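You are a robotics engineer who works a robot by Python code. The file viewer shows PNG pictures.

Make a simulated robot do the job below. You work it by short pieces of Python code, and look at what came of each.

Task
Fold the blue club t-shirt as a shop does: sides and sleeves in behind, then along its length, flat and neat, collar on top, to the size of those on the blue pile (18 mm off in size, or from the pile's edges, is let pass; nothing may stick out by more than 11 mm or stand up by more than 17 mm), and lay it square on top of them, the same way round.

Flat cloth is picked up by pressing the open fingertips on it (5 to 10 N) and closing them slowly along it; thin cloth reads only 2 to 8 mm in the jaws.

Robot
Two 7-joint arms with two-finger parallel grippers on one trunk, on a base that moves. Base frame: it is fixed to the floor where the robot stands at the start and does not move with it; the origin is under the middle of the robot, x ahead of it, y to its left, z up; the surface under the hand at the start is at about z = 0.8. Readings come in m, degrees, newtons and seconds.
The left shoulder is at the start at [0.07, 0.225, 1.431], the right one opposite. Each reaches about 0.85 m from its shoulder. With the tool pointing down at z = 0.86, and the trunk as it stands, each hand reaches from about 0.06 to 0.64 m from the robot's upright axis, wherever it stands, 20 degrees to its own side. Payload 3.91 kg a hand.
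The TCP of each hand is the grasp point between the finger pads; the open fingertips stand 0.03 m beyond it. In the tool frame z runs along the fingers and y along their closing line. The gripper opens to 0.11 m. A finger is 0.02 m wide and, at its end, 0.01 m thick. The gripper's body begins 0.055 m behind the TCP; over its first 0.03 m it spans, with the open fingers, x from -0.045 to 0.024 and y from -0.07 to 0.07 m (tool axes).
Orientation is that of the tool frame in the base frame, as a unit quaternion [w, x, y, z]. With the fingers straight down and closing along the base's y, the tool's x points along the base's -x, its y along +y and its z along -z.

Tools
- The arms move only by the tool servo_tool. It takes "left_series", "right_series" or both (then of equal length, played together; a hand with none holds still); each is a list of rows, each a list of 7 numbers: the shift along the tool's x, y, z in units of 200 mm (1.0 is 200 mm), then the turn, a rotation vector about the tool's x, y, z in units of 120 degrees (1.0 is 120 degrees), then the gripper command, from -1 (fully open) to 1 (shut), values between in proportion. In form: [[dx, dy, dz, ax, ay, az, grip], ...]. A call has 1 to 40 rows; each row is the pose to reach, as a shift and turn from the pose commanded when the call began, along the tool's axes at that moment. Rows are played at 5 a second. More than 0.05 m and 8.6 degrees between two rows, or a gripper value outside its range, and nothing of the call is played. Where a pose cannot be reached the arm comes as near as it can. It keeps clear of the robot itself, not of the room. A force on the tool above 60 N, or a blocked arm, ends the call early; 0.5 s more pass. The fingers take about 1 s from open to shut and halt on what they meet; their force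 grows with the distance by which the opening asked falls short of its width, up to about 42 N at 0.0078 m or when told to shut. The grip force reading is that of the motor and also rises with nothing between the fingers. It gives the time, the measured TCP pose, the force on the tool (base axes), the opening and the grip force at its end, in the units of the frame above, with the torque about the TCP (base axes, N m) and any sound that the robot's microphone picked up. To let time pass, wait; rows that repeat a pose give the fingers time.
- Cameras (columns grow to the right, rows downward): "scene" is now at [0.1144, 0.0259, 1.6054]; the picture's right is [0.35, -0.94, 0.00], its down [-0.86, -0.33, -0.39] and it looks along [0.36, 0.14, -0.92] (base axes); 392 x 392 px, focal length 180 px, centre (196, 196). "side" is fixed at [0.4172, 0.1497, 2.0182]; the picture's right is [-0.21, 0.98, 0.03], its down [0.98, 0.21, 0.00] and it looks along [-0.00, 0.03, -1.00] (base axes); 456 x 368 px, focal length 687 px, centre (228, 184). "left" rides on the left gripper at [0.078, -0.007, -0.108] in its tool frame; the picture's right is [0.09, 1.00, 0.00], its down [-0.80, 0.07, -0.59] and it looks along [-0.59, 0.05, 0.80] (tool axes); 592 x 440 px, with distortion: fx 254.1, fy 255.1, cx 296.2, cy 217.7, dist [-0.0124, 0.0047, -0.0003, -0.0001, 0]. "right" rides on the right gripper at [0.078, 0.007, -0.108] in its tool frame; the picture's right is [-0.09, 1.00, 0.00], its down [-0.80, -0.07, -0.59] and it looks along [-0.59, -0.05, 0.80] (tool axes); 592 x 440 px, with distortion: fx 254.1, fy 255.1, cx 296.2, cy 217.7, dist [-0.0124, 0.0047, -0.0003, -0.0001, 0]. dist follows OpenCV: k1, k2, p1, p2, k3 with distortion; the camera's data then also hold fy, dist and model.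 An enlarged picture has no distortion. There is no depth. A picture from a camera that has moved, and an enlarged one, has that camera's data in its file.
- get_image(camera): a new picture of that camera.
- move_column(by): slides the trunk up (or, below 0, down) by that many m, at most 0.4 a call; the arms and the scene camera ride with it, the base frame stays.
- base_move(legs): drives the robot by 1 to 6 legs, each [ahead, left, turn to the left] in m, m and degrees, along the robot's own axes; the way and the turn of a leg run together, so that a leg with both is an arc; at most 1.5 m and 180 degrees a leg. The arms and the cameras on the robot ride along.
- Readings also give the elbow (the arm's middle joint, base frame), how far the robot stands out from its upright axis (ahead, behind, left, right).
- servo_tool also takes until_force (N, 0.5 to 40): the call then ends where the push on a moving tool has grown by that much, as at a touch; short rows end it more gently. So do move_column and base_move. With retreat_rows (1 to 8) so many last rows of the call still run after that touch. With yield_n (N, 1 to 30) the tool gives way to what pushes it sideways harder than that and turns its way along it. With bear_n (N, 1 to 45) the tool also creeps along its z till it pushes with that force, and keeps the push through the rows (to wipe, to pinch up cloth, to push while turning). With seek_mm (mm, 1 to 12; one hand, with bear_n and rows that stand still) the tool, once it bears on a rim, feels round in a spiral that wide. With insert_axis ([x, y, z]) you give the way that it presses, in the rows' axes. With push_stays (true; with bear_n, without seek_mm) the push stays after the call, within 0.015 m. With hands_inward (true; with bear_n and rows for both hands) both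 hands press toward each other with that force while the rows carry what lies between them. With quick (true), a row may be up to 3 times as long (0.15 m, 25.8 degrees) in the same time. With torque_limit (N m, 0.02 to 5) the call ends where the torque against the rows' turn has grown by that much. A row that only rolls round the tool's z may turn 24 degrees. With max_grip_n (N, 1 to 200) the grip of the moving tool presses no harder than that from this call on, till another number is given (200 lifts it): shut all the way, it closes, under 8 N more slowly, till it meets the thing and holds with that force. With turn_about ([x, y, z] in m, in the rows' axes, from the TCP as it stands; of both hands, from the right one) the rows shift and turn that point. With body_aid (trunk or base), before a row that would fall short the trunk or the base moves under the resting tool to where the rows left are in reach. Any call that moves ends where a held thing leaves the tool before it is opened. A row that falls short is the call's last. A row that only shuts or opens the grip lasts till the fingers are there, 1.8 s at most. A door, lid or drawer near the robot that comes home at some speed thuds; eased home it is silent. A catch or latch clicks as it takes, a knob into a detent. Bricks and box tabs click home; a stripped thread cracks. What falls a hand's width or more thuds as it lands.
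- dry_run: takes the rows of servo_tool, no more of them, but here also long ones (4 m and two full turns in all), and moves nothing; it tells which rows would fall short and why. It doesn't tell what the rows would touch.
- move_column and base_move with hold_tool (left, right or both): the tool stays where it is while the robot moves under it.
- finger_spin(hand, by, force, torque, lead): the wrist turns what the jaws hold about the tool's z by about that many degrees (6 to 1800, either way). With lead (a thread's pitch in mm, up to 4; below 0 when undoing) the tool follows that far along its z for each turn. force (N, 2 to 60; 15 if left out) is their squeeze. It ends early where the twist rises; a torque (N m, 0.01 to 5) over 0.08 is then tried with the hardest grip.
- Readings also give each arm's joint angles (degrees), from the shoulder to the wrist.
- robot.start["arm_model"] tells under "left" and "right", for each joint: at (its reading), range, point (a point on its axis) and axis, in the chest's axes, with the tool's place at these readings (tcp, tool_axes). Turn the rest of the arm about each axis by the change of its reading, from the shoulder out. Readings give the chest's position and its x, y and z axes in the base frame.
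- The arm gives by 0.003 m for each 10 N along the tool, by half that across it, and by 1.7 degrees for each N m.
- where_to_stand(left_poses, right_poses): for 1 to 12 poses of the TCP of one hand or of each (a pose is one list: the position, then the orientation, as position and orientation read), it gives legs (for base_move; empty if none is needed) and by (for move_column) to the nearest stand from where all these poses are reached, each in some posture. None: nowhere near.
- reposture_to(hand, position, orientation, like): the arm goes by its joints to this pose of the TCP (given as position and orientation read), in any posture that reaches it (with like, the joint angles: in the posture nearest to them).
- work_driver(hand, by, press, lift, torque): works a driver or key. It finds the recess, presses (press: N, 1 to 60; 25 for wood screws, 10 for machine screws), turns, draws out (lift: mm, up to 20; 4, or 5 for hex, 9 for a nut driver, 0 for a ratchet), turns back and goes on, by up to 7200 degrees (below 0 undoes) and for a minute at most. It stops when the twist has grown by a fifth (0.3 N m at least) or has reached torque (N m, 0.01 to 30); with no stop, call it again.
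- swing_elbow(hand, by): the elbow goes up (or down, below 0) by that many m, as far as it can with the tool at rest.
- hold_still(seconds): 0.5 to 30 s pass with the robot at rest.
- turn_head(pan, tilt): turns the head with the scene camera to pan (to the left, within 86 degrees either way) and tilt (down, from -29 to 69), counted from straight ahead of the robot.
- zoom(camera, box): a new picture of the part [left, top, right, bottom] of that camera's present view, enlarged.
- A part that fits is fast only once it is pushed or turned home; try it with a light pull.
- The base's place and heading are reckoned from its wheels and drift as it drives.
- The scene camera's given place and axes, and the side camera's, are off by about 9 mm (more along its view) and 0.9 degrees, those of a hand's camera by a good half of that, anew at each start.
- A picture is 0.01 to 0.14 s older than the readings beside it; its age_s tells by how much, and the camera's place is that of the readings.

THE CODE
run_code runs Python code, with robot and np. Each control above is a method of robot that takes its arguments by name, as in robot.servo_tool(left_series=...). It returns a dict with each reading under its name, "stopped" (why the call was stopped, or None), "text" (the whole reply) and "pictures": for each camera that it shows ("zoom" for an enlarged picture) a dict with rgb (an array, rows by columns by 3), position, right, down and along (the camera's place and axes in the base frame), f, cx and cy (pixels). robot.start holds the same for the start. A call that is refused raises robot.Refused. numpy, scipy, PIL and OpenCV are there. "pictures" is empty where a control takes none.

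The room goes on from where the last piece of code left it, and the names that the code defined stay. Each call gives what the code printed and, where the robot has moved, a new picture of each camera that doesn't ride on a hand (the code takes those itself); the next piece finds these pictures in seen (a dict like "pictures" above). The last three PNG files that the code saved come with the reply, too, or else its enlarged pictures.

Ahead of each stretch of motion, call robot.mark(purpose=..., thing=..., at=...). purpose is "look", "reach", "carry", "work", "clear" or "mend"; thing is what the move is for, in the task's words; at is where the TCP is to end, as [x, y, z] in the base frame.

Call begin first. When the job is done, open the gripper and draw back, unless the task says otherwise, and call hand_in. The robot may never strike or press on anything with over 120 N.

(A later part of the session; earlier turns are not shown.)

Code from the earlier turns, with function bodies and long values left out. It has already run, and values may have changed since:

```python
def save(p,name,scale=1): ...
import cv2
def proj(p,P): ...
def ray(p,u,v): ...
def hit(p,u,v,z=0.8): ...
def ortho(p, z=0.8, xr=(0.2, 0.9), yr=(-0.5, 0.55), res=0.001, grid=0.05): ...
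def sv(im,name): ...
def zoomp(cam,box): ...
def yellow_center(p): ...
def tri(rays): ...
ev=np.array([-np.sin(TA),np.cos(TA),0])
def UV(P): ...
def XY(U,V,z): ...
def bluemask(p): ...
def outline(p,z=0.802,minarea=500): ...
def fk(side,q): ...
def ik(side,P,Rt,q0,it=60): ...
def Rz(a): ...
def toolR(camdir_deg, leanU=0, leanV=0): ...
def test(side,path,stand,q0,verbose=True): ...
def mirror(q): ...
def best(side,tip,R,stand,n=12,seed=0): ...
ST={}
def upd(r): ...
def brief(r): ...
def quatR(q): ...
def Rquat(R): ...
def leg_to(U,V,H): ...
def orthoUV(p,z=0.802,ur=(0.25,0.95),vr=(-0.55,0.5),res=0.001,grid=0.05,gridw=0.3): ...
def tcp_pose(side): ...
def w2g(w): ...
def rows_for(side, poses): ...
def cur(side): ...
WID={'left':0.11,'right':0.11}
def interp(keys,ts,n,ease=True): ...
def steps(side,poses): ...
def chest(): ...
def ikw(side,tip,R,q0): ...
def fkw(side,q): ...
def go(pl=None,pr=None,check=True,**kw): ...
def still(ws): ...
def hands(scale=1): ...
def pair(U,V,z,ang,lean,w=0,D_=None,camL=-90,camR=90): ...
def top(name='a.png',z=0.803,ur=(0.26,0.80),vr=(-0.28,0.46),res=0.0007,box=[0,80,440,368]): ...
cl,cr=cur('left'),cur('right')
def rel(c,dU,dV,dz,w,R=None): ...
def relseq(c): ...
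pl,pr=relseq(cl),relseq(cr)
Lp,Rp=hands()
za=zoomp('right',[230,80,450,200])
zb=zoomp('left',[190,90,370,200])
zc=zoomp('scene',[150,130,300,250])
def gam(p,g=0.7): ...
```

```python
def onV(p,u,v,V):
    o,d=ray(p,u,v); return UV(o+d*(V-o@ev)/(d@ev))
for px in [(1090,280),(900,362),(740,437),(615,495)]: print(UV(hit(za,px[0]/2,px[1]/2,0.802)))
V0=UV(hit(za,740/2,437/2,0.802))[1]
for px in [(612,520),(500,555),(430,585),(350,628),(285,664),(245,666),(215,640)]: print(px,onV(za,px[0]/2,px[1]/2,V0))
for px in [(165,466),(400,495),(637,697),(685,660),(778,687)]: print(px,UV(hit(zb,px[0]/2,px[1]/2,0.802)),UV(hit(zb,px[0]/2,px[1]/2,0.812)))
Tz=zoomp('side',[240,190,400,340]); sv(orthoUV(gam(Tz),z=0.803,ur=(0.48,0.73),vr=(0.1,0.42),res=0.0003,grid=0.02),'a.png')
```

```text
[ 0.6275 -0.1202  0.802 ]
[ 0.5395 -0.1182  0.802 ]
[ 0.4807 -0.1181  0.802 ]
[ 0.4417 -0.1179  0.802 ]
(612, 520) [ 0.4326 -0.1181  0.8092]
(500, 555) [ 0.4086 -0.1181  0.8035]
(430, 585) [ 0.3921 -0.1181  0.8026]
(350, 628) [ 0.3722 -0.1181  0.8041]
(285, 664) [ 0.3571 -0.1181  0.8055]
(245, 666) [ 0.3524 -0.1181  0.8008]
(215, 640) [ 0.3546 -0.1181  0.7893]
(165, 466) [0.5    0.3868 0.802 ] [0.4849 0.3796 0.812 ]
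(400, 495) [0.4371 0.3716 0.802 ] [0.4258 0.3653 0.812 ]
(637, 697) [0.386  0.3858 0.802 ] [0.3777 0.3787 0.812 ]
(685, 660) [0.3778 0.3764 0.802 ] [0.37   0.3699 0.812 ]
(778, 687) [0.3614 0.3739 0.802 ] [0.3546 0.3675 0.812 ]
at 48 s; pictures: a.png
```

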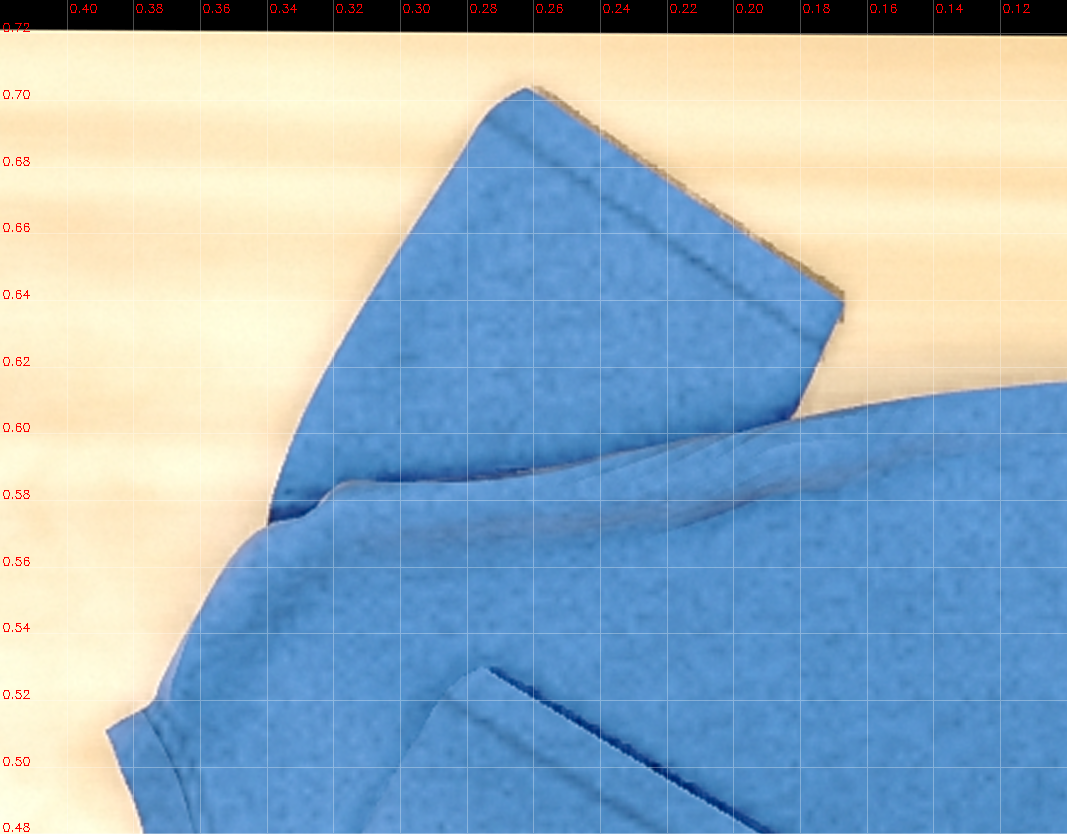

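```python
LOG=[]
def hands(scale=1,g=0.8):
    Lp=robot.get_image(camera='left')['pictures']['left']; Rp=robot.get_image(camera='right')['pictures']['right']
    LOG.append((Lp,Rp,dict(ST)))
    save(gam(Lp,g),'l.png',scale); save(gam(Rp,g),'r.png',scale); return Lp,Rp
LOG.append((Lp,Rp,dict(ST)))
W2=0.028
pl=interp([cur('left'),(XY(0.45,0.32,0.872),toolR(-90,28),W2),(XY(0.62,0.275,0.858),toolR(-90,6),W2),(XY(0.680,0.258,0.822),toolR(-90),W2)],[0,0.33,0.78,1],15)
pr=interp([cur('right'),(XY(0.42,-0.09,0.872),toolR(90,28),W2),(XY(0.55,-0.092,0.856),toolR(90,6),W2),(XY(0.596,-0.093,0.822),toolR(90),W2)],[0,0.33,0.78,1],15)
print(steps('left',pl))
robot.mark(purpose='reach',thing='far sleeve and side of the blue club t-shirt',at=list(pl[-1][0]+[0,0,0.01]))
r=go(pl,pr)
Lp,Rp=hands(1.5)
def mark_tips(p,side,name,z=0.802,half=0.06,res=0.0002,cur_w=None):
    c=UV(cur(side)[0]); ur=(c[0]-half,c[0]+half); vr=(c[1]-half,c[1]+half)
    im=orthoUV(gam(p),z=z,ur=ur,vr=vr,res=res,grid=0.01)
    P,R=tcp_pose(side); w=ST[side+'_gripper_width']
    for sy in (-1,1):
        pts=[UV(P+R@np.array([sx*0.01,sy*(w/2+t),0.03])) for sx,t in ((-1,0),(1,0),(1,0.01),(-1,0.01))]
        cv2.polylines(im,[np.array([[(vr[1]-q[1])/res,(ur[1]-q[0])/res] for q in pts]).astype(np.int32)],True,(255,0,0),1)
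    return im
sv(np.hstack([mark_tips(Lp,'left','a'),mark_tips(Rp,'right','b')]),'a.png')
```

```text
(np.float64(0.03243457083453906), np.float64(3.62637362637363))
t 52.4 stopped None
l tipUV [0.68   0.2586 0.8222] F [-0.2, 0.7, -0.5] w 0.0296 gf 0.0 q [39.5, -6.1, -7.7, 50.4, 12.0, -90.0, 87.5]
r tipUV [ 0.5959 -0.0923  0.8212] F [0.3, 0.4, -0.5] w 0.0303 gf 0.1 q [20.6, 1.0, -9.6, 78.7, 26.2, -99.8, 73.1]
base [0.0283, 0.1161, 12.5] chest [0.0269, 0.117, 1.2806]
at 52 s; pictures: scene, side, l.png, r.png, a.png
```

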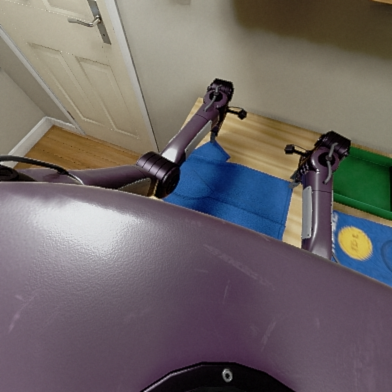

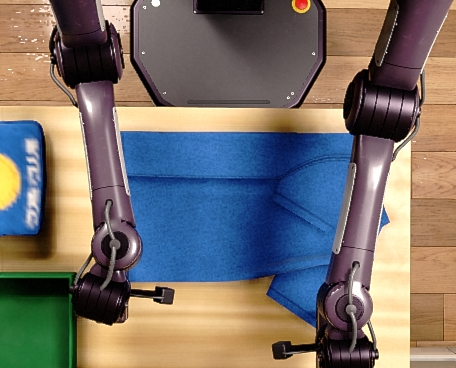

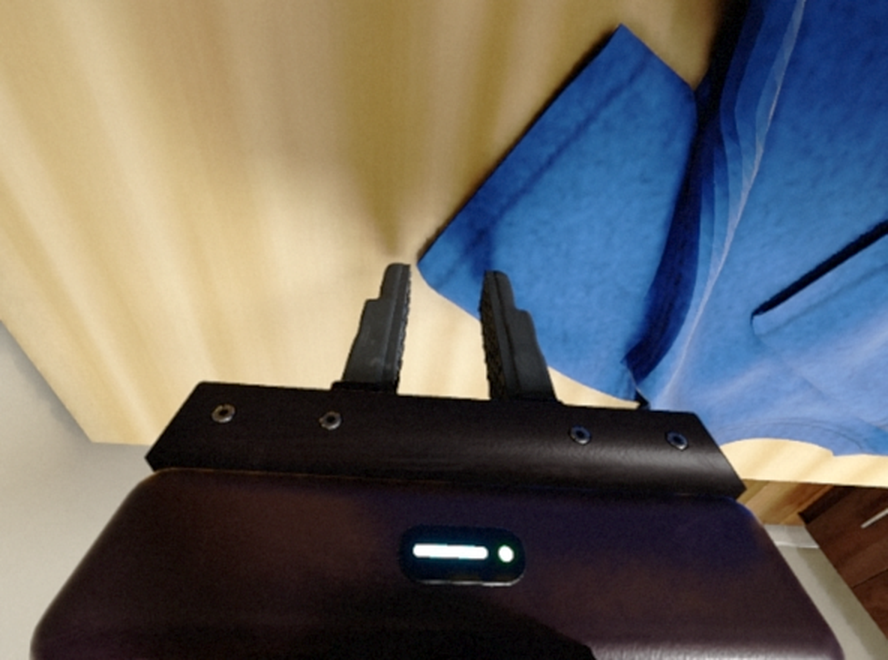

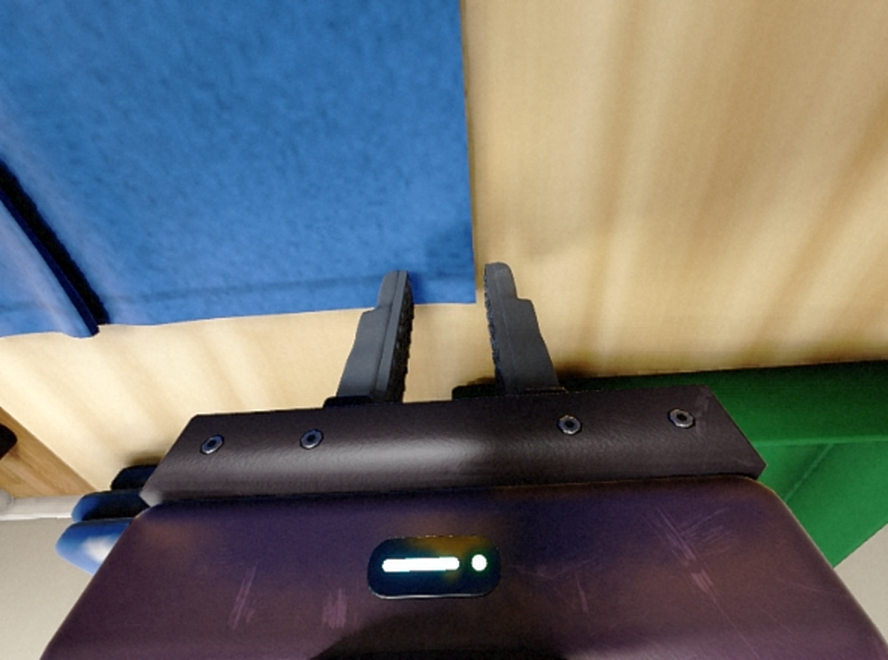

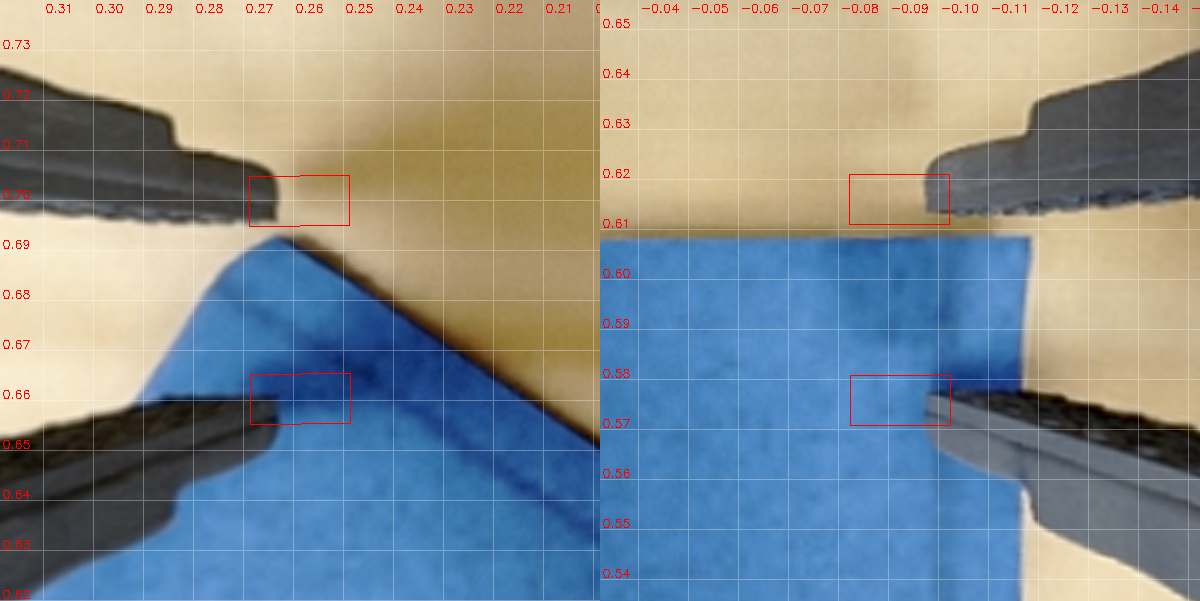

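```python
W2=0.03
tl=XY(0.669,0.260,0.806); tr=XY(0.587,-0.097,0.806)
pl=interp([cur('left'),(tl+[0,0,0.006],toolR(-90),W2),(tl,toolR(-90),W2)],[0,0.7,1],4,ease=False)
pr=interp([cur('right'),(tr+[0,0,0.006],toolR(90),W2),(tr,toolR(90),W2)],[0,0.7,1],4,ease=False)
robot.mark(purpose='reach',thing='far sleeve and side of the blue club t-shirt',at=list(tl+[0,0,0.026]))
r=go(pl,pr)
robot.mark(purpose='work',thing='far sleeve and side of the blue club t-shirt',at=list(tl+[0,0,0.026]))
ws=[W2]*6+[0.024,0.018,0.012,0.006,0,0]
r=upd(robot.servo_tool(left_series=still(ws),right_series=still(ws),bear_n=7)); brief(r); WID.update(left=0,right=0)
Lp,Rp=hands(1.5)
```

```text
t 54.4 stopped None
l tipUV [0.669  0.2597 0.8065] F [0.6, 0.8, -1.0] w 0.0296 gf 0.0 q [36.8, -5.9, -7.8, 52.1, 12.4, -88.9, 87.1]
r tipUV [ 0.5866 -0.0969  0.8056] F [0.4, -1.1, -0.2] w 0.0303 gf 0.0 q [18.5, 0.8, -8.7, 78.9, 26.2, -97.9, 72.2]
base [0.0283, 0.1161, 12.5] chest [0.0268, 0.1169, 1.2806]
t 58.8 stopped None
l tipUV [0.6697 0.2598 0.8022] F [-2.1, -0.8, 8.1] w 0.0017 gf 42.3 q [37.3, -6.2, -7.0, 50.3, 12.3, -87.6, 86.8]
r tipUV [ 0.5867 -0.0963  0.8026] F [0.2, 0.1, 6.3] w 0.0027 gf 41.7 q [18.7, 0.5, -8.4, 77.9, 26.2, -97.1, 72.0]
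base [0.0283, 0.1161, 12.5] chest [0.0245, 0.1166, 1.2807]
at 59 s; pictures: scene, side, l.png, r.png
```

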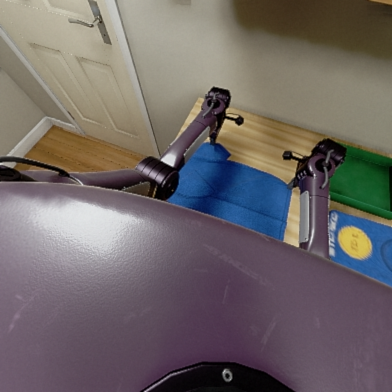

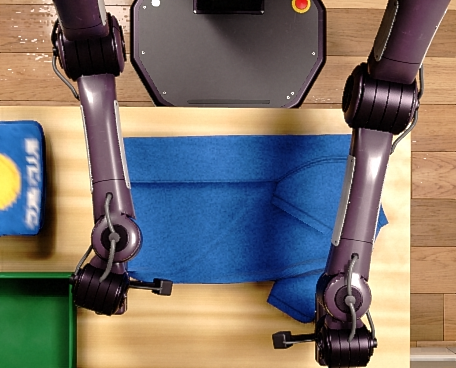

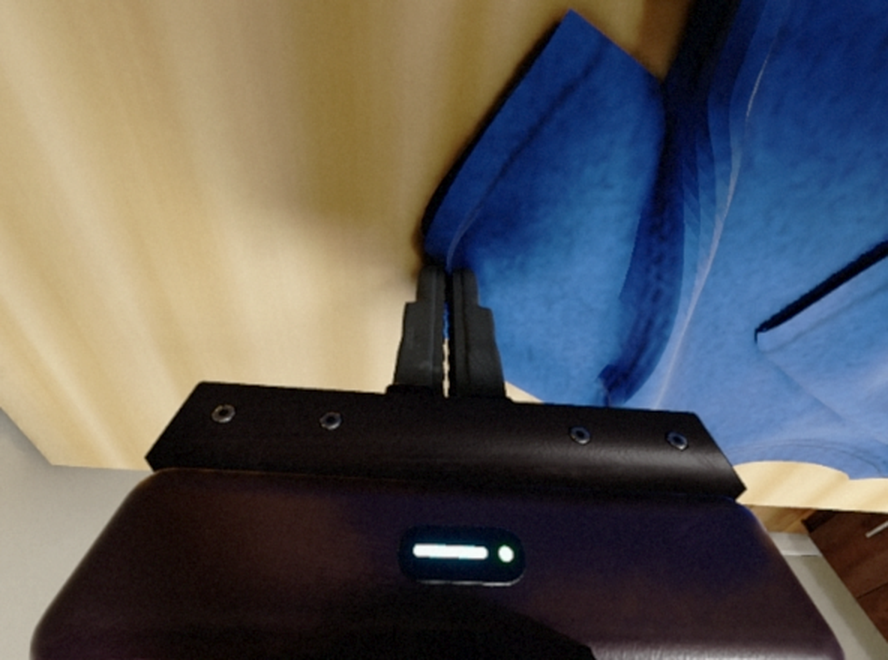

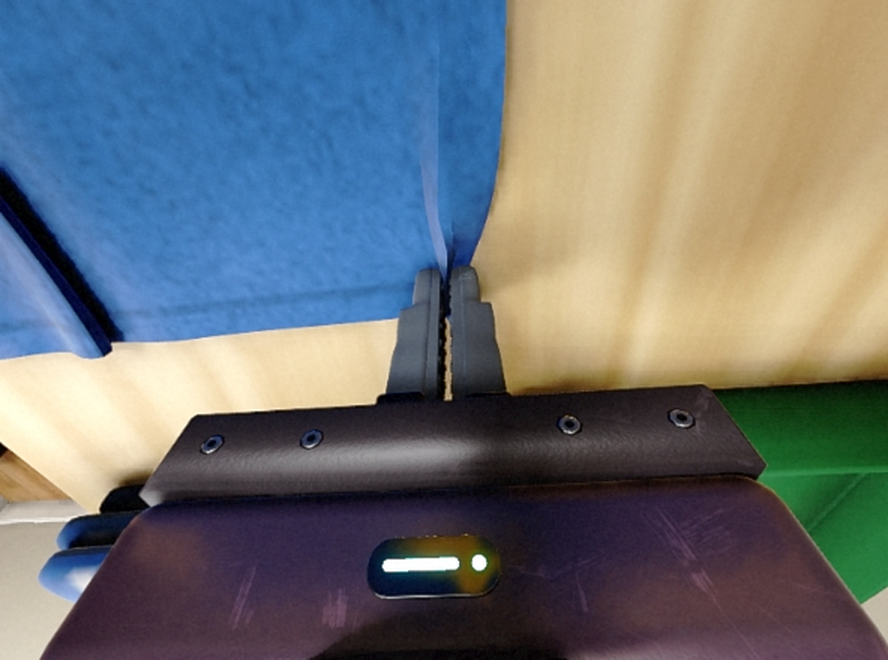

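```python
kl=[(0.665,0.261,0.85,2),(0.625,0.263,0.92,7),(0.55,0.264,0.955,16),(0.48,0.264,0.925,27),(0.43,0.264,0.865,36),(0.408,0.264,0.828,40)]
kr=[(0.584,-0.096,0.82,2),(0.57,-0.096,0.842,7),(0.548,-0.096,0.853,16),(0.53,-0.096,0.847,27),(0.518,-0.096,0.834,36),(0.512,-0.096,0.823,40)]
ts=[0,0.12,0.31,0.51,0.70,0.89,1]
pl=interp([cur('left')]+[(XY(*k[:3]),toolR(-90,k[3]),0) for k in kl],ts,24)
pr=interp([cur('right')]+[(XY(*k[:3]),toolR(90,k[3]),0) for k in kr],ts,24)
print(steps('left',pl),max(np.linalg.norm(a_[0]-b_[0]) for a_,b_ in zip(pl,pr)))
robot.mark(purpose='work',thing='far sleeve and side of the blue club t-shirt',at=list(pl[-1][0]-0.03*pl[-1][1][:,2]))
r=go(pl,pr)
Lp,Rp=hands(1.5); T2=top()
```

```text
(np.float64(0.021464423578308998), np.float64(2.6823816297500525)) 0.3747545863628623
t 65.1 stopped None
l tipUV [0.4072 0.2645 0.8259] F [-2.6, -0.1, -0.1] w 0.0017 gf 41.7 q [-17.0, 43.4, -52.5, 126.2, 45.6, -52.8, 110.9]
r tipUV [ 0.5118 -0.0964  0.8192] F [-1.2, -2.6, 2.7] w 0.0024 gf 41.6 q [-24.8, -6.6, -1.0, 116.0, 6.0, -50.9, 80.2]
base [0.0283, 0.1161, 12.5] chest [0.023, 0.1171, 1.2806]
at 65 s; pictures: scene, side, l.png, r.png, a.png
```

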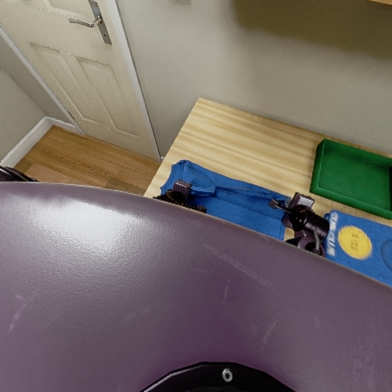

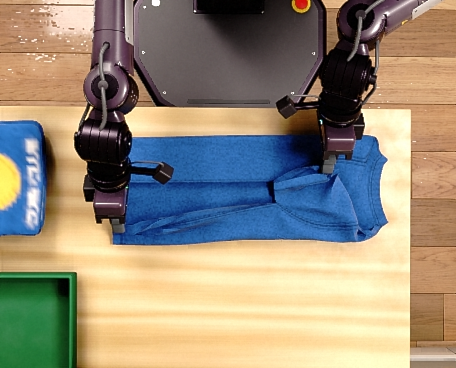

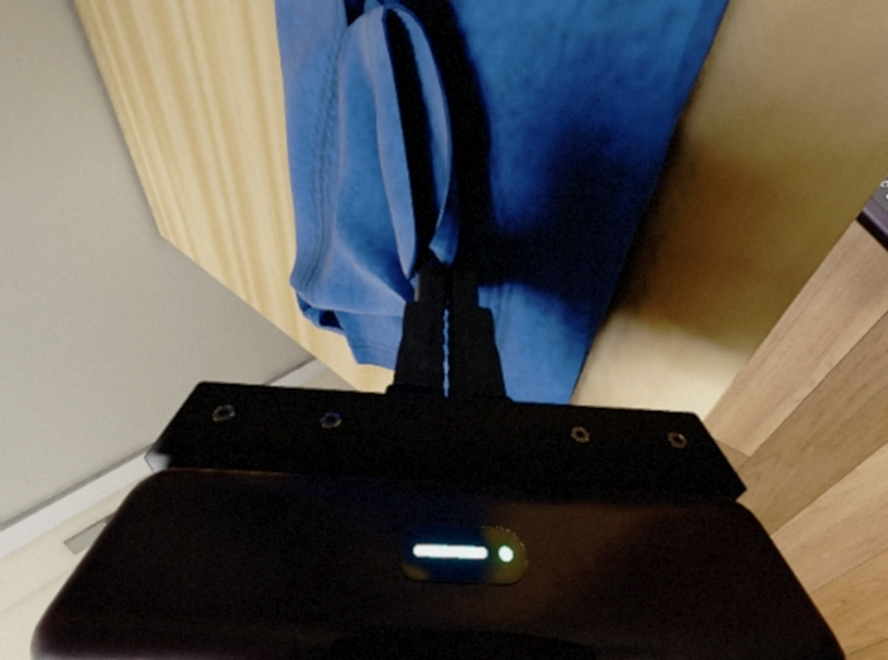

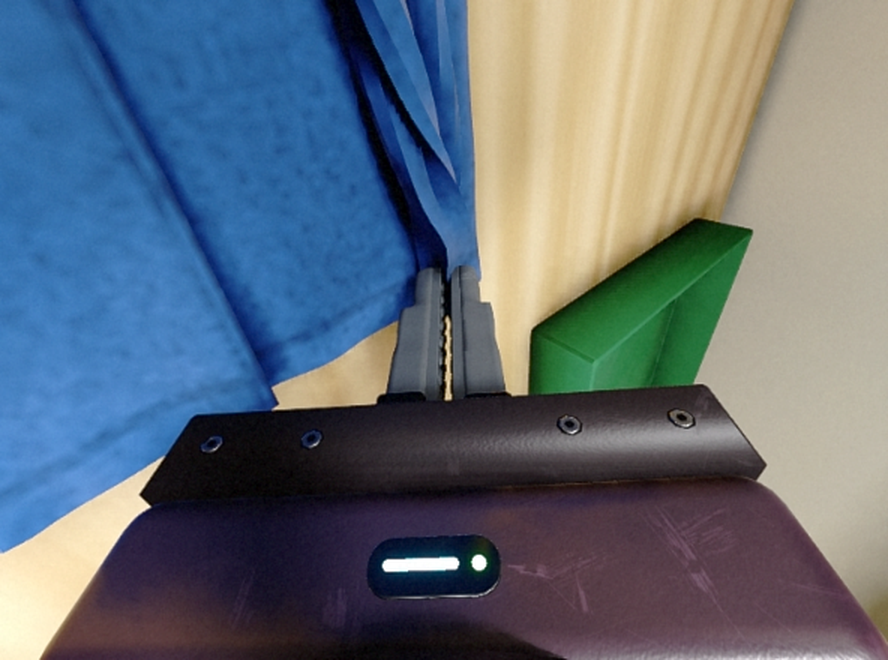

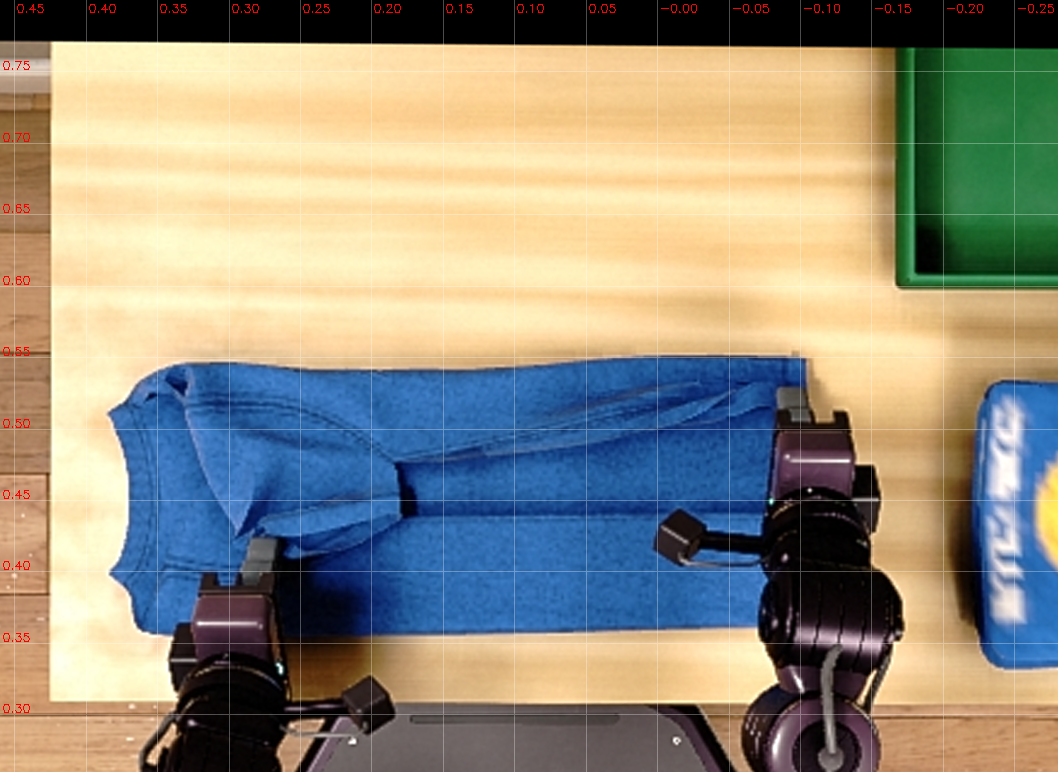

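```python
za=zoomp('side',[255,125,400,255]); zb=zoomp('side',[100,170,280,260]); zc=zoomp('scene',[160,150,300,240])
save(gam(za),'a.png',2.2); save(gam(zb),'b.png',2.2); save(gam(zc),'c.png',2.5)
```

```text
at 65 s; pictures: a.png, b.png, c.png
```

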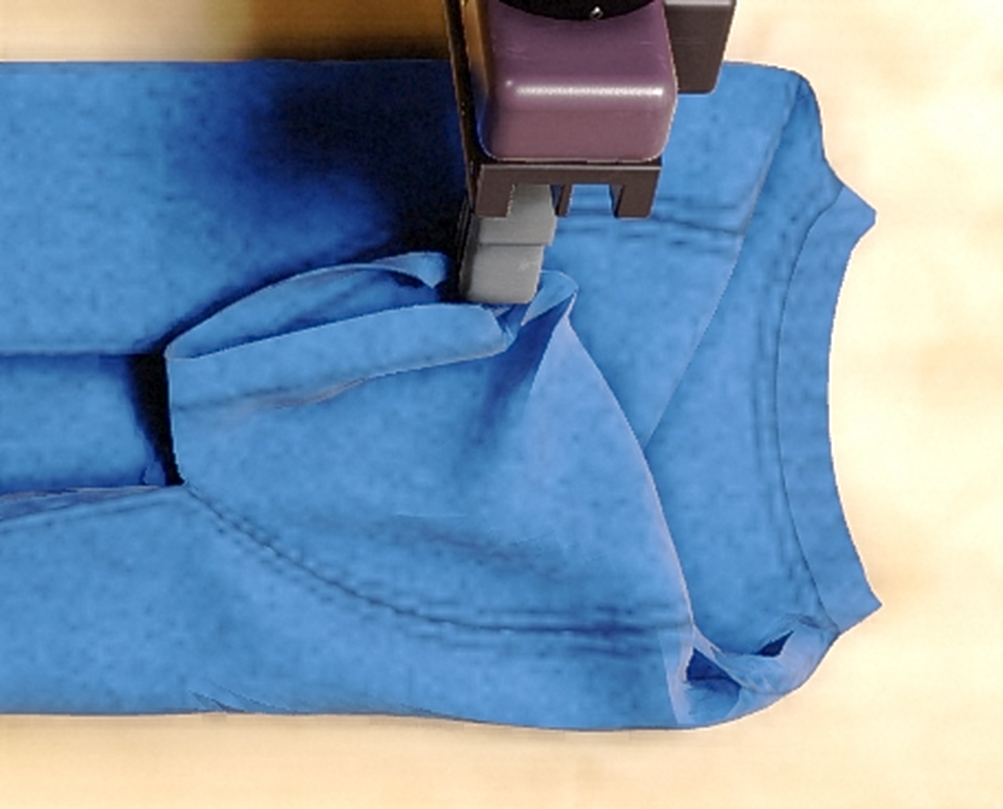

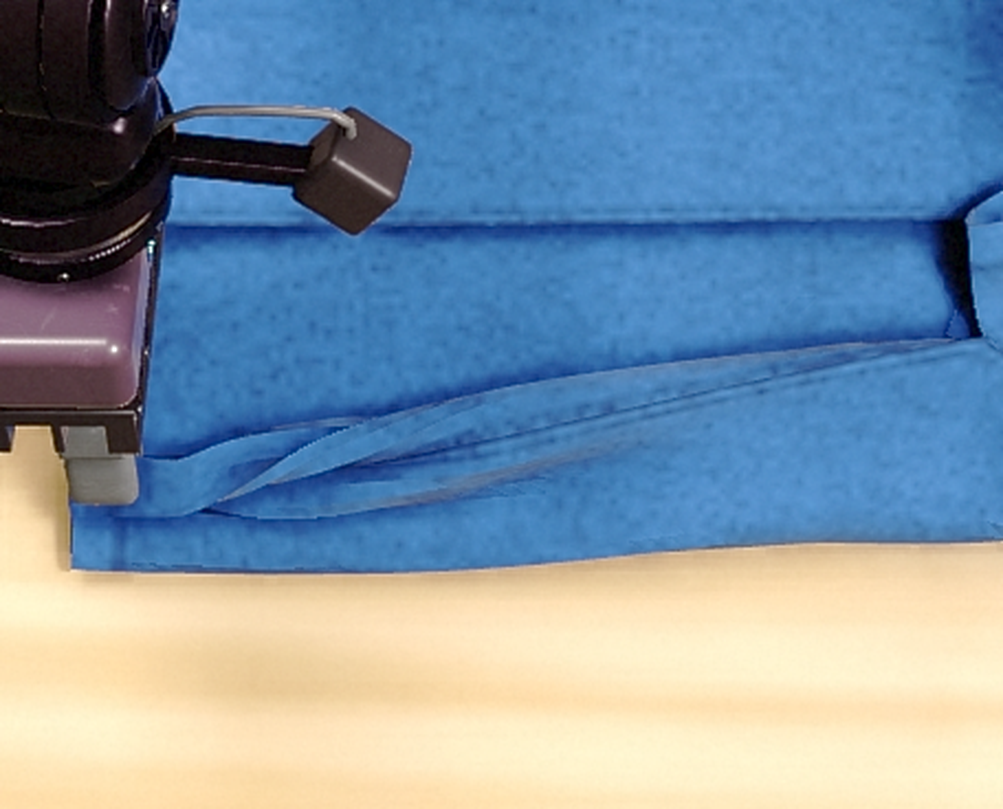

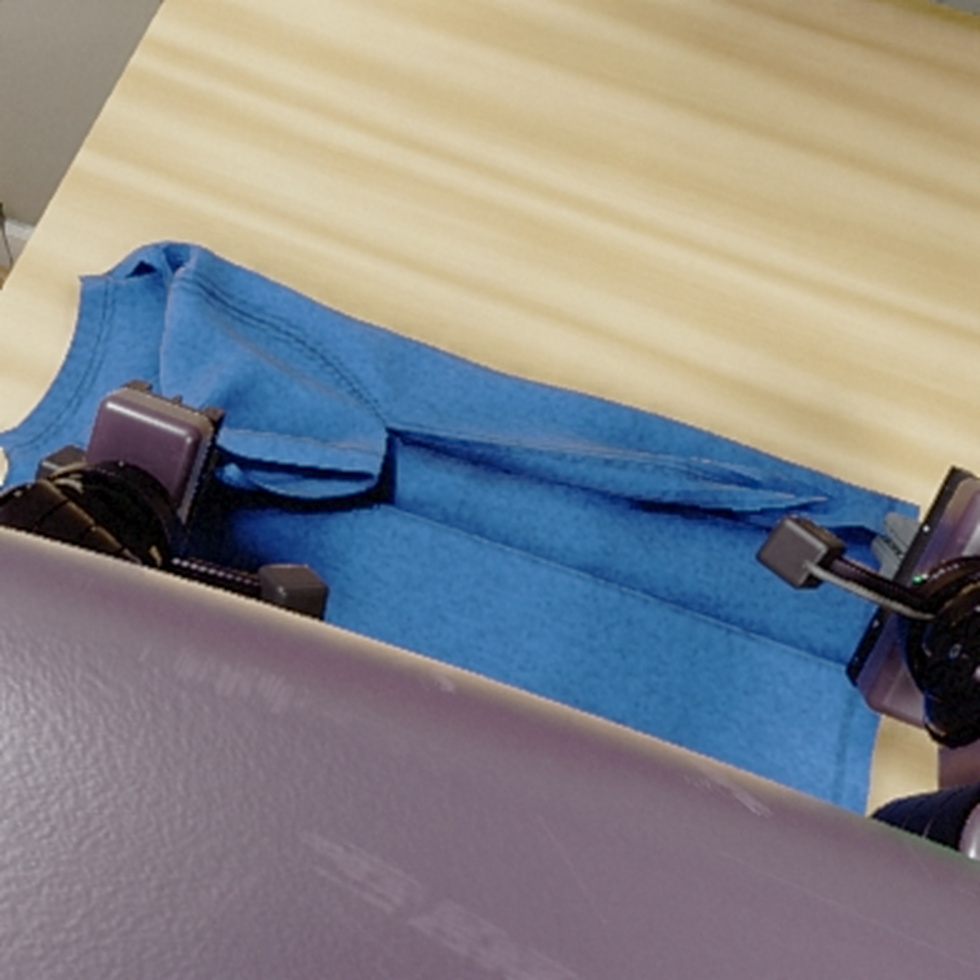

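```python
za=zoomp('side',[325,200,401,261]); zb=zoomp('left',[180,150,290,250]); zc=zoomp('scene',[160,150,220,210])
save(gam(za),'a.png',2.2); save(gam(zb,0.6),'b.png',1.7); save(gam(zc),'c.png',2.5)
```

```text
at 65 s; pictures: a.png, b.png, c.png
```

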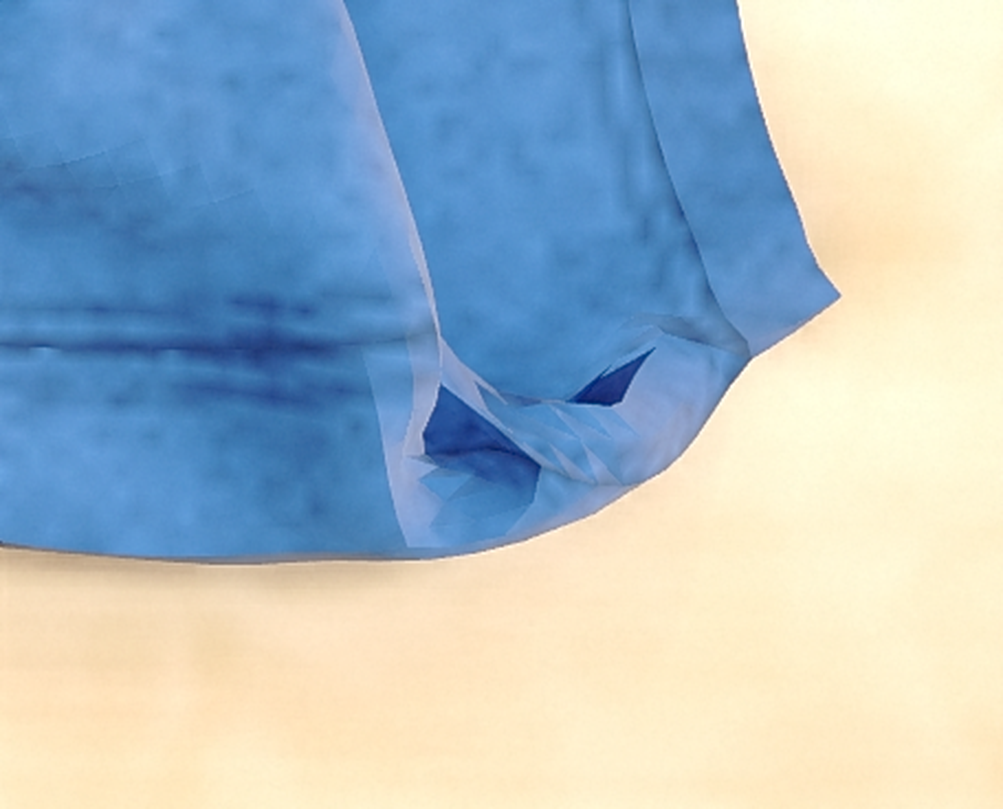

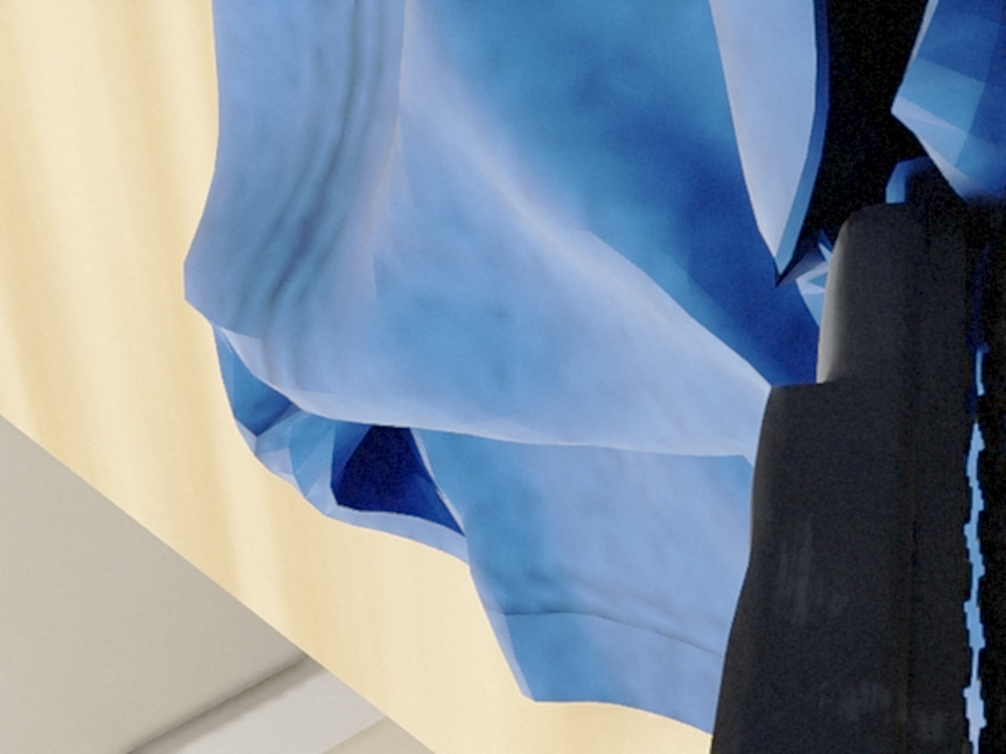

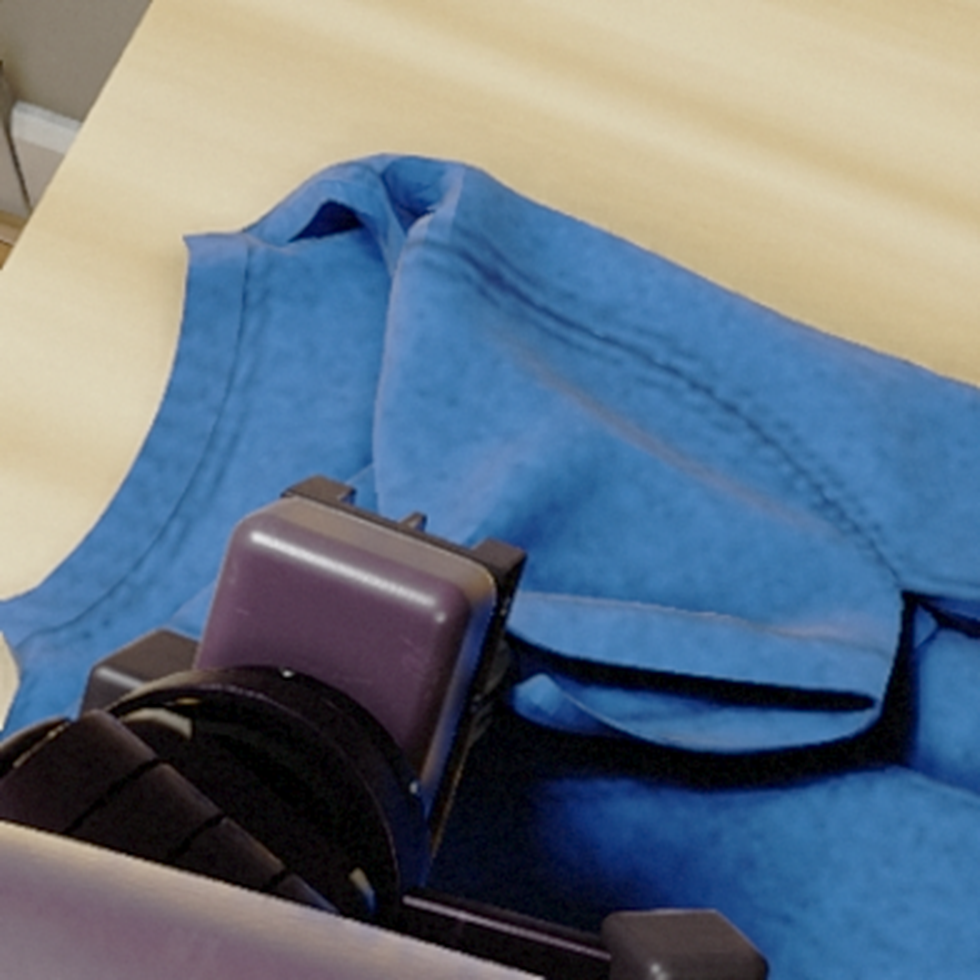

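```python
kl=[(0.44,0.258,0.885,33),(0.50,0.25,0.955,22),(0.565,0.243,0.985,12)]
kr=[(0.519,-0.096,0.834,34),(0.53,-0.096,0.846,25),(0.545,-0.096,0.852,16)]
ts=[0,0.3,0.68,1]
pl=interp([cur('left')]+[(XY(*k[:3]),toolR(-90,k[3]),0) for k in kl],ts,14)
pr=interp([cur('right')]+[(XY(*k[:3]),toolR(90,k[3]),0) for k in kr],ts,14)
print(steps('left',pl),max(np.linalg.norm(a_[0]-b_[0]) for a_,b_ in zip(pl,pr)))
robot.mark(purpose='mend',thing='pleat at the far shoulder of the blue club t-shirt',at=list(pl[-1][0]-0.03*pl[-1][1][:,2]))
r=go(pl,pr)
Lp,Rp=hands(1.5)
za=zoomp('side',[255,150,400,280]); zc=zoomp('scene',[150,110,260,220])
save(gam(za),'a.png',2); save(gam(zc),'c.png',2.3); save(gam(Lp,0.7),'l.png',1.5)
```

```text
(np.float64(0.021420176974137044), np.float64(2.482660781841115)) 0.3745266355676491
t 68.5 stopped None
l tipUV [0.5655 0.2425 0.9853] F [-2.6, -1.8, -1.3] w 0.0017 gf 41.9 q [19.9, 3.3, -19.6, 108.6, 13.4, -115.2, 96.5]
r tipUV [ 0.5449 -0.0963  0.8526] F [-0.5, -0.7, 1.8] w 0.0024 gf 42.1 q [-0.3, 2.8, -8.2, 107.5, 19.1, -90.6, 79.8]
base [0.0283, 0.1161, 12.5] chest [0.0251, 0.1168, 1.2806]
at 69 s; pictures: scene, side, a.png, c.png, l.png
```

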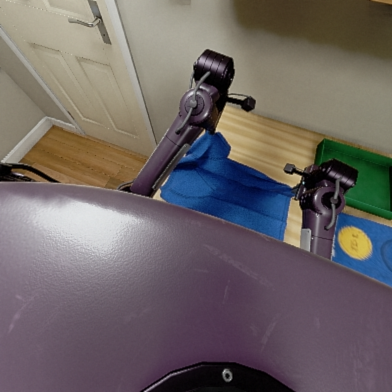

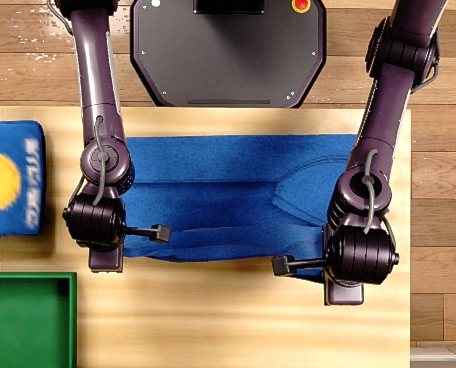

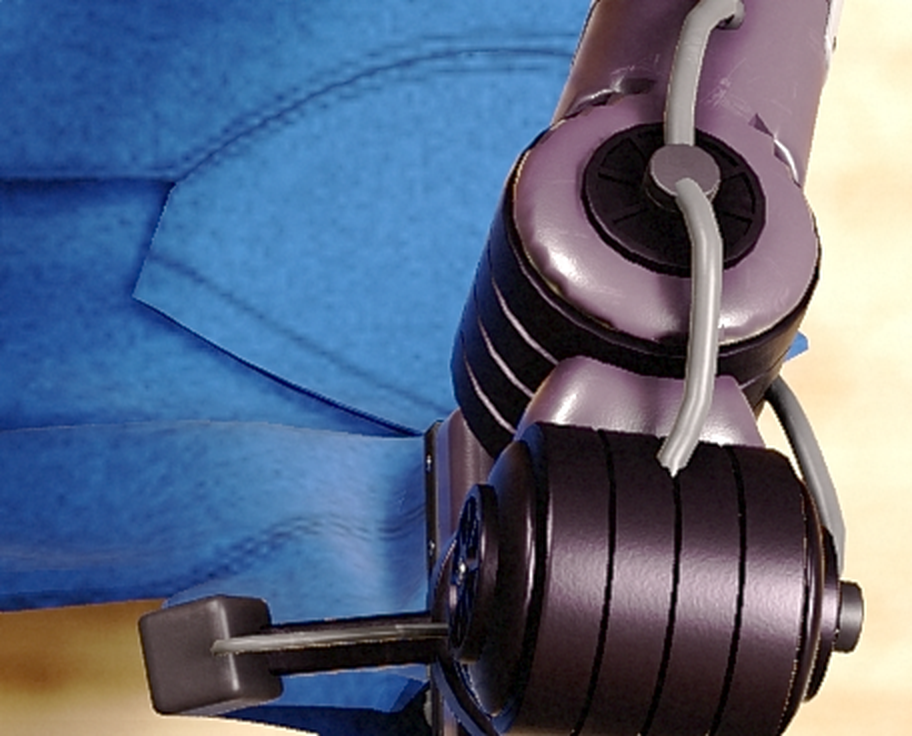

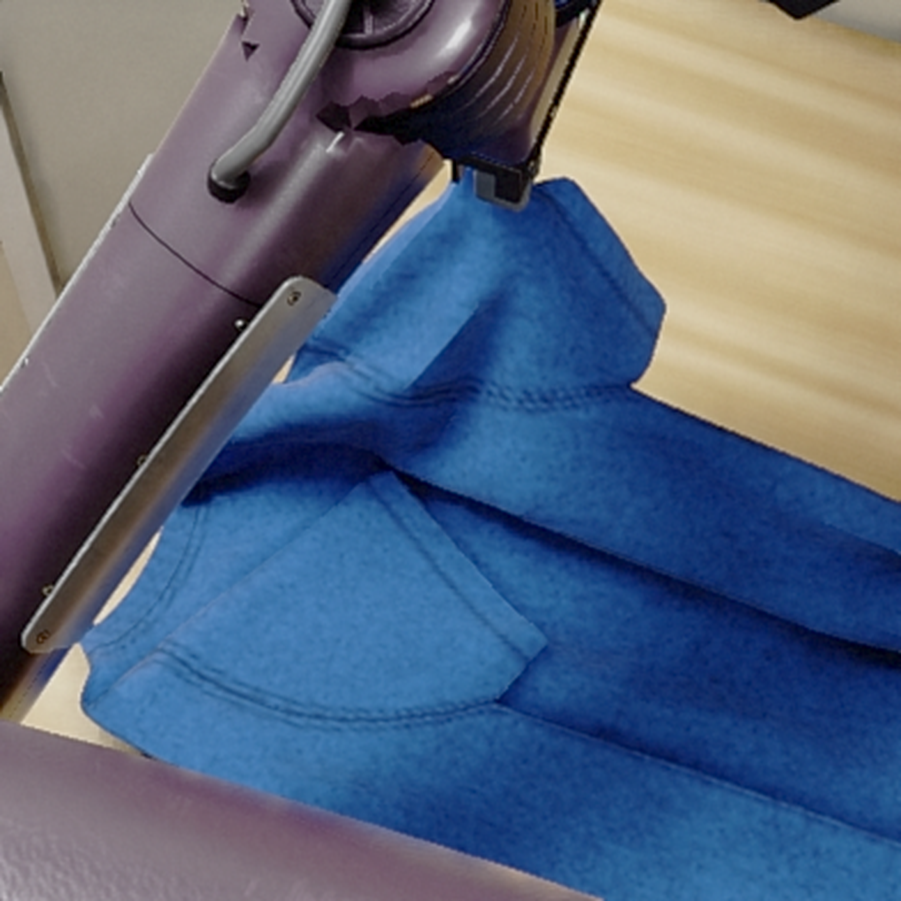

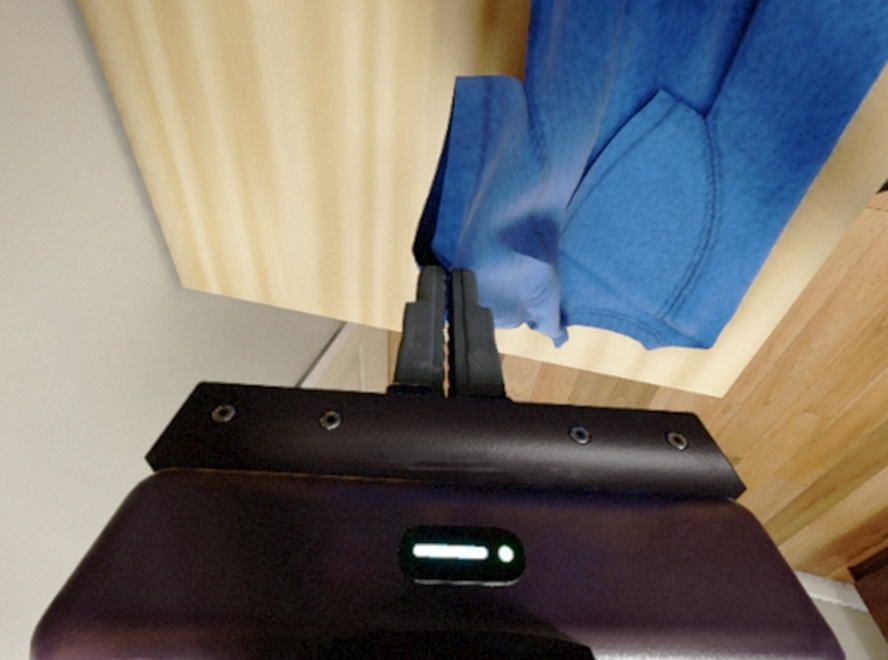

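```python
print('armpit',UV(tri([ray(zc,633/2.3,385/2.3),ray(Lp,526/1.5,97/1.5)])[0]))
print('cuff corner',UV(tri([ray(zc,664/2.3,305/2.3),ray(Lp,456/1.5,77/1.5)])[0]))
print('sleeve1 cuff corner',UV(tri([ray(zc,548/2.3,643/2.3),ray(Lp,661/1.5,90/1.5)])[0]))
zb=zoomp('left',[270,20,450,250]); zr=zoomp('right',[150,0,400,200]); zd=zoomp('scene',[190,140,310,240])
save(gam(zb,0.7),'a.png',1.9); save(gam(zr,0.7),'b.png',1.7); save(gam(zd,0.7),'c.png',2.5)
```

```text
armpit [0.5478 0.1714 0.9232]
cuff corner [0.5764 0.1679 0.9432]
sleeve1 cuff corner [0.468  0.1694 0.819 ]
at 69 s; pictures: a.png, b.png, c.png
```

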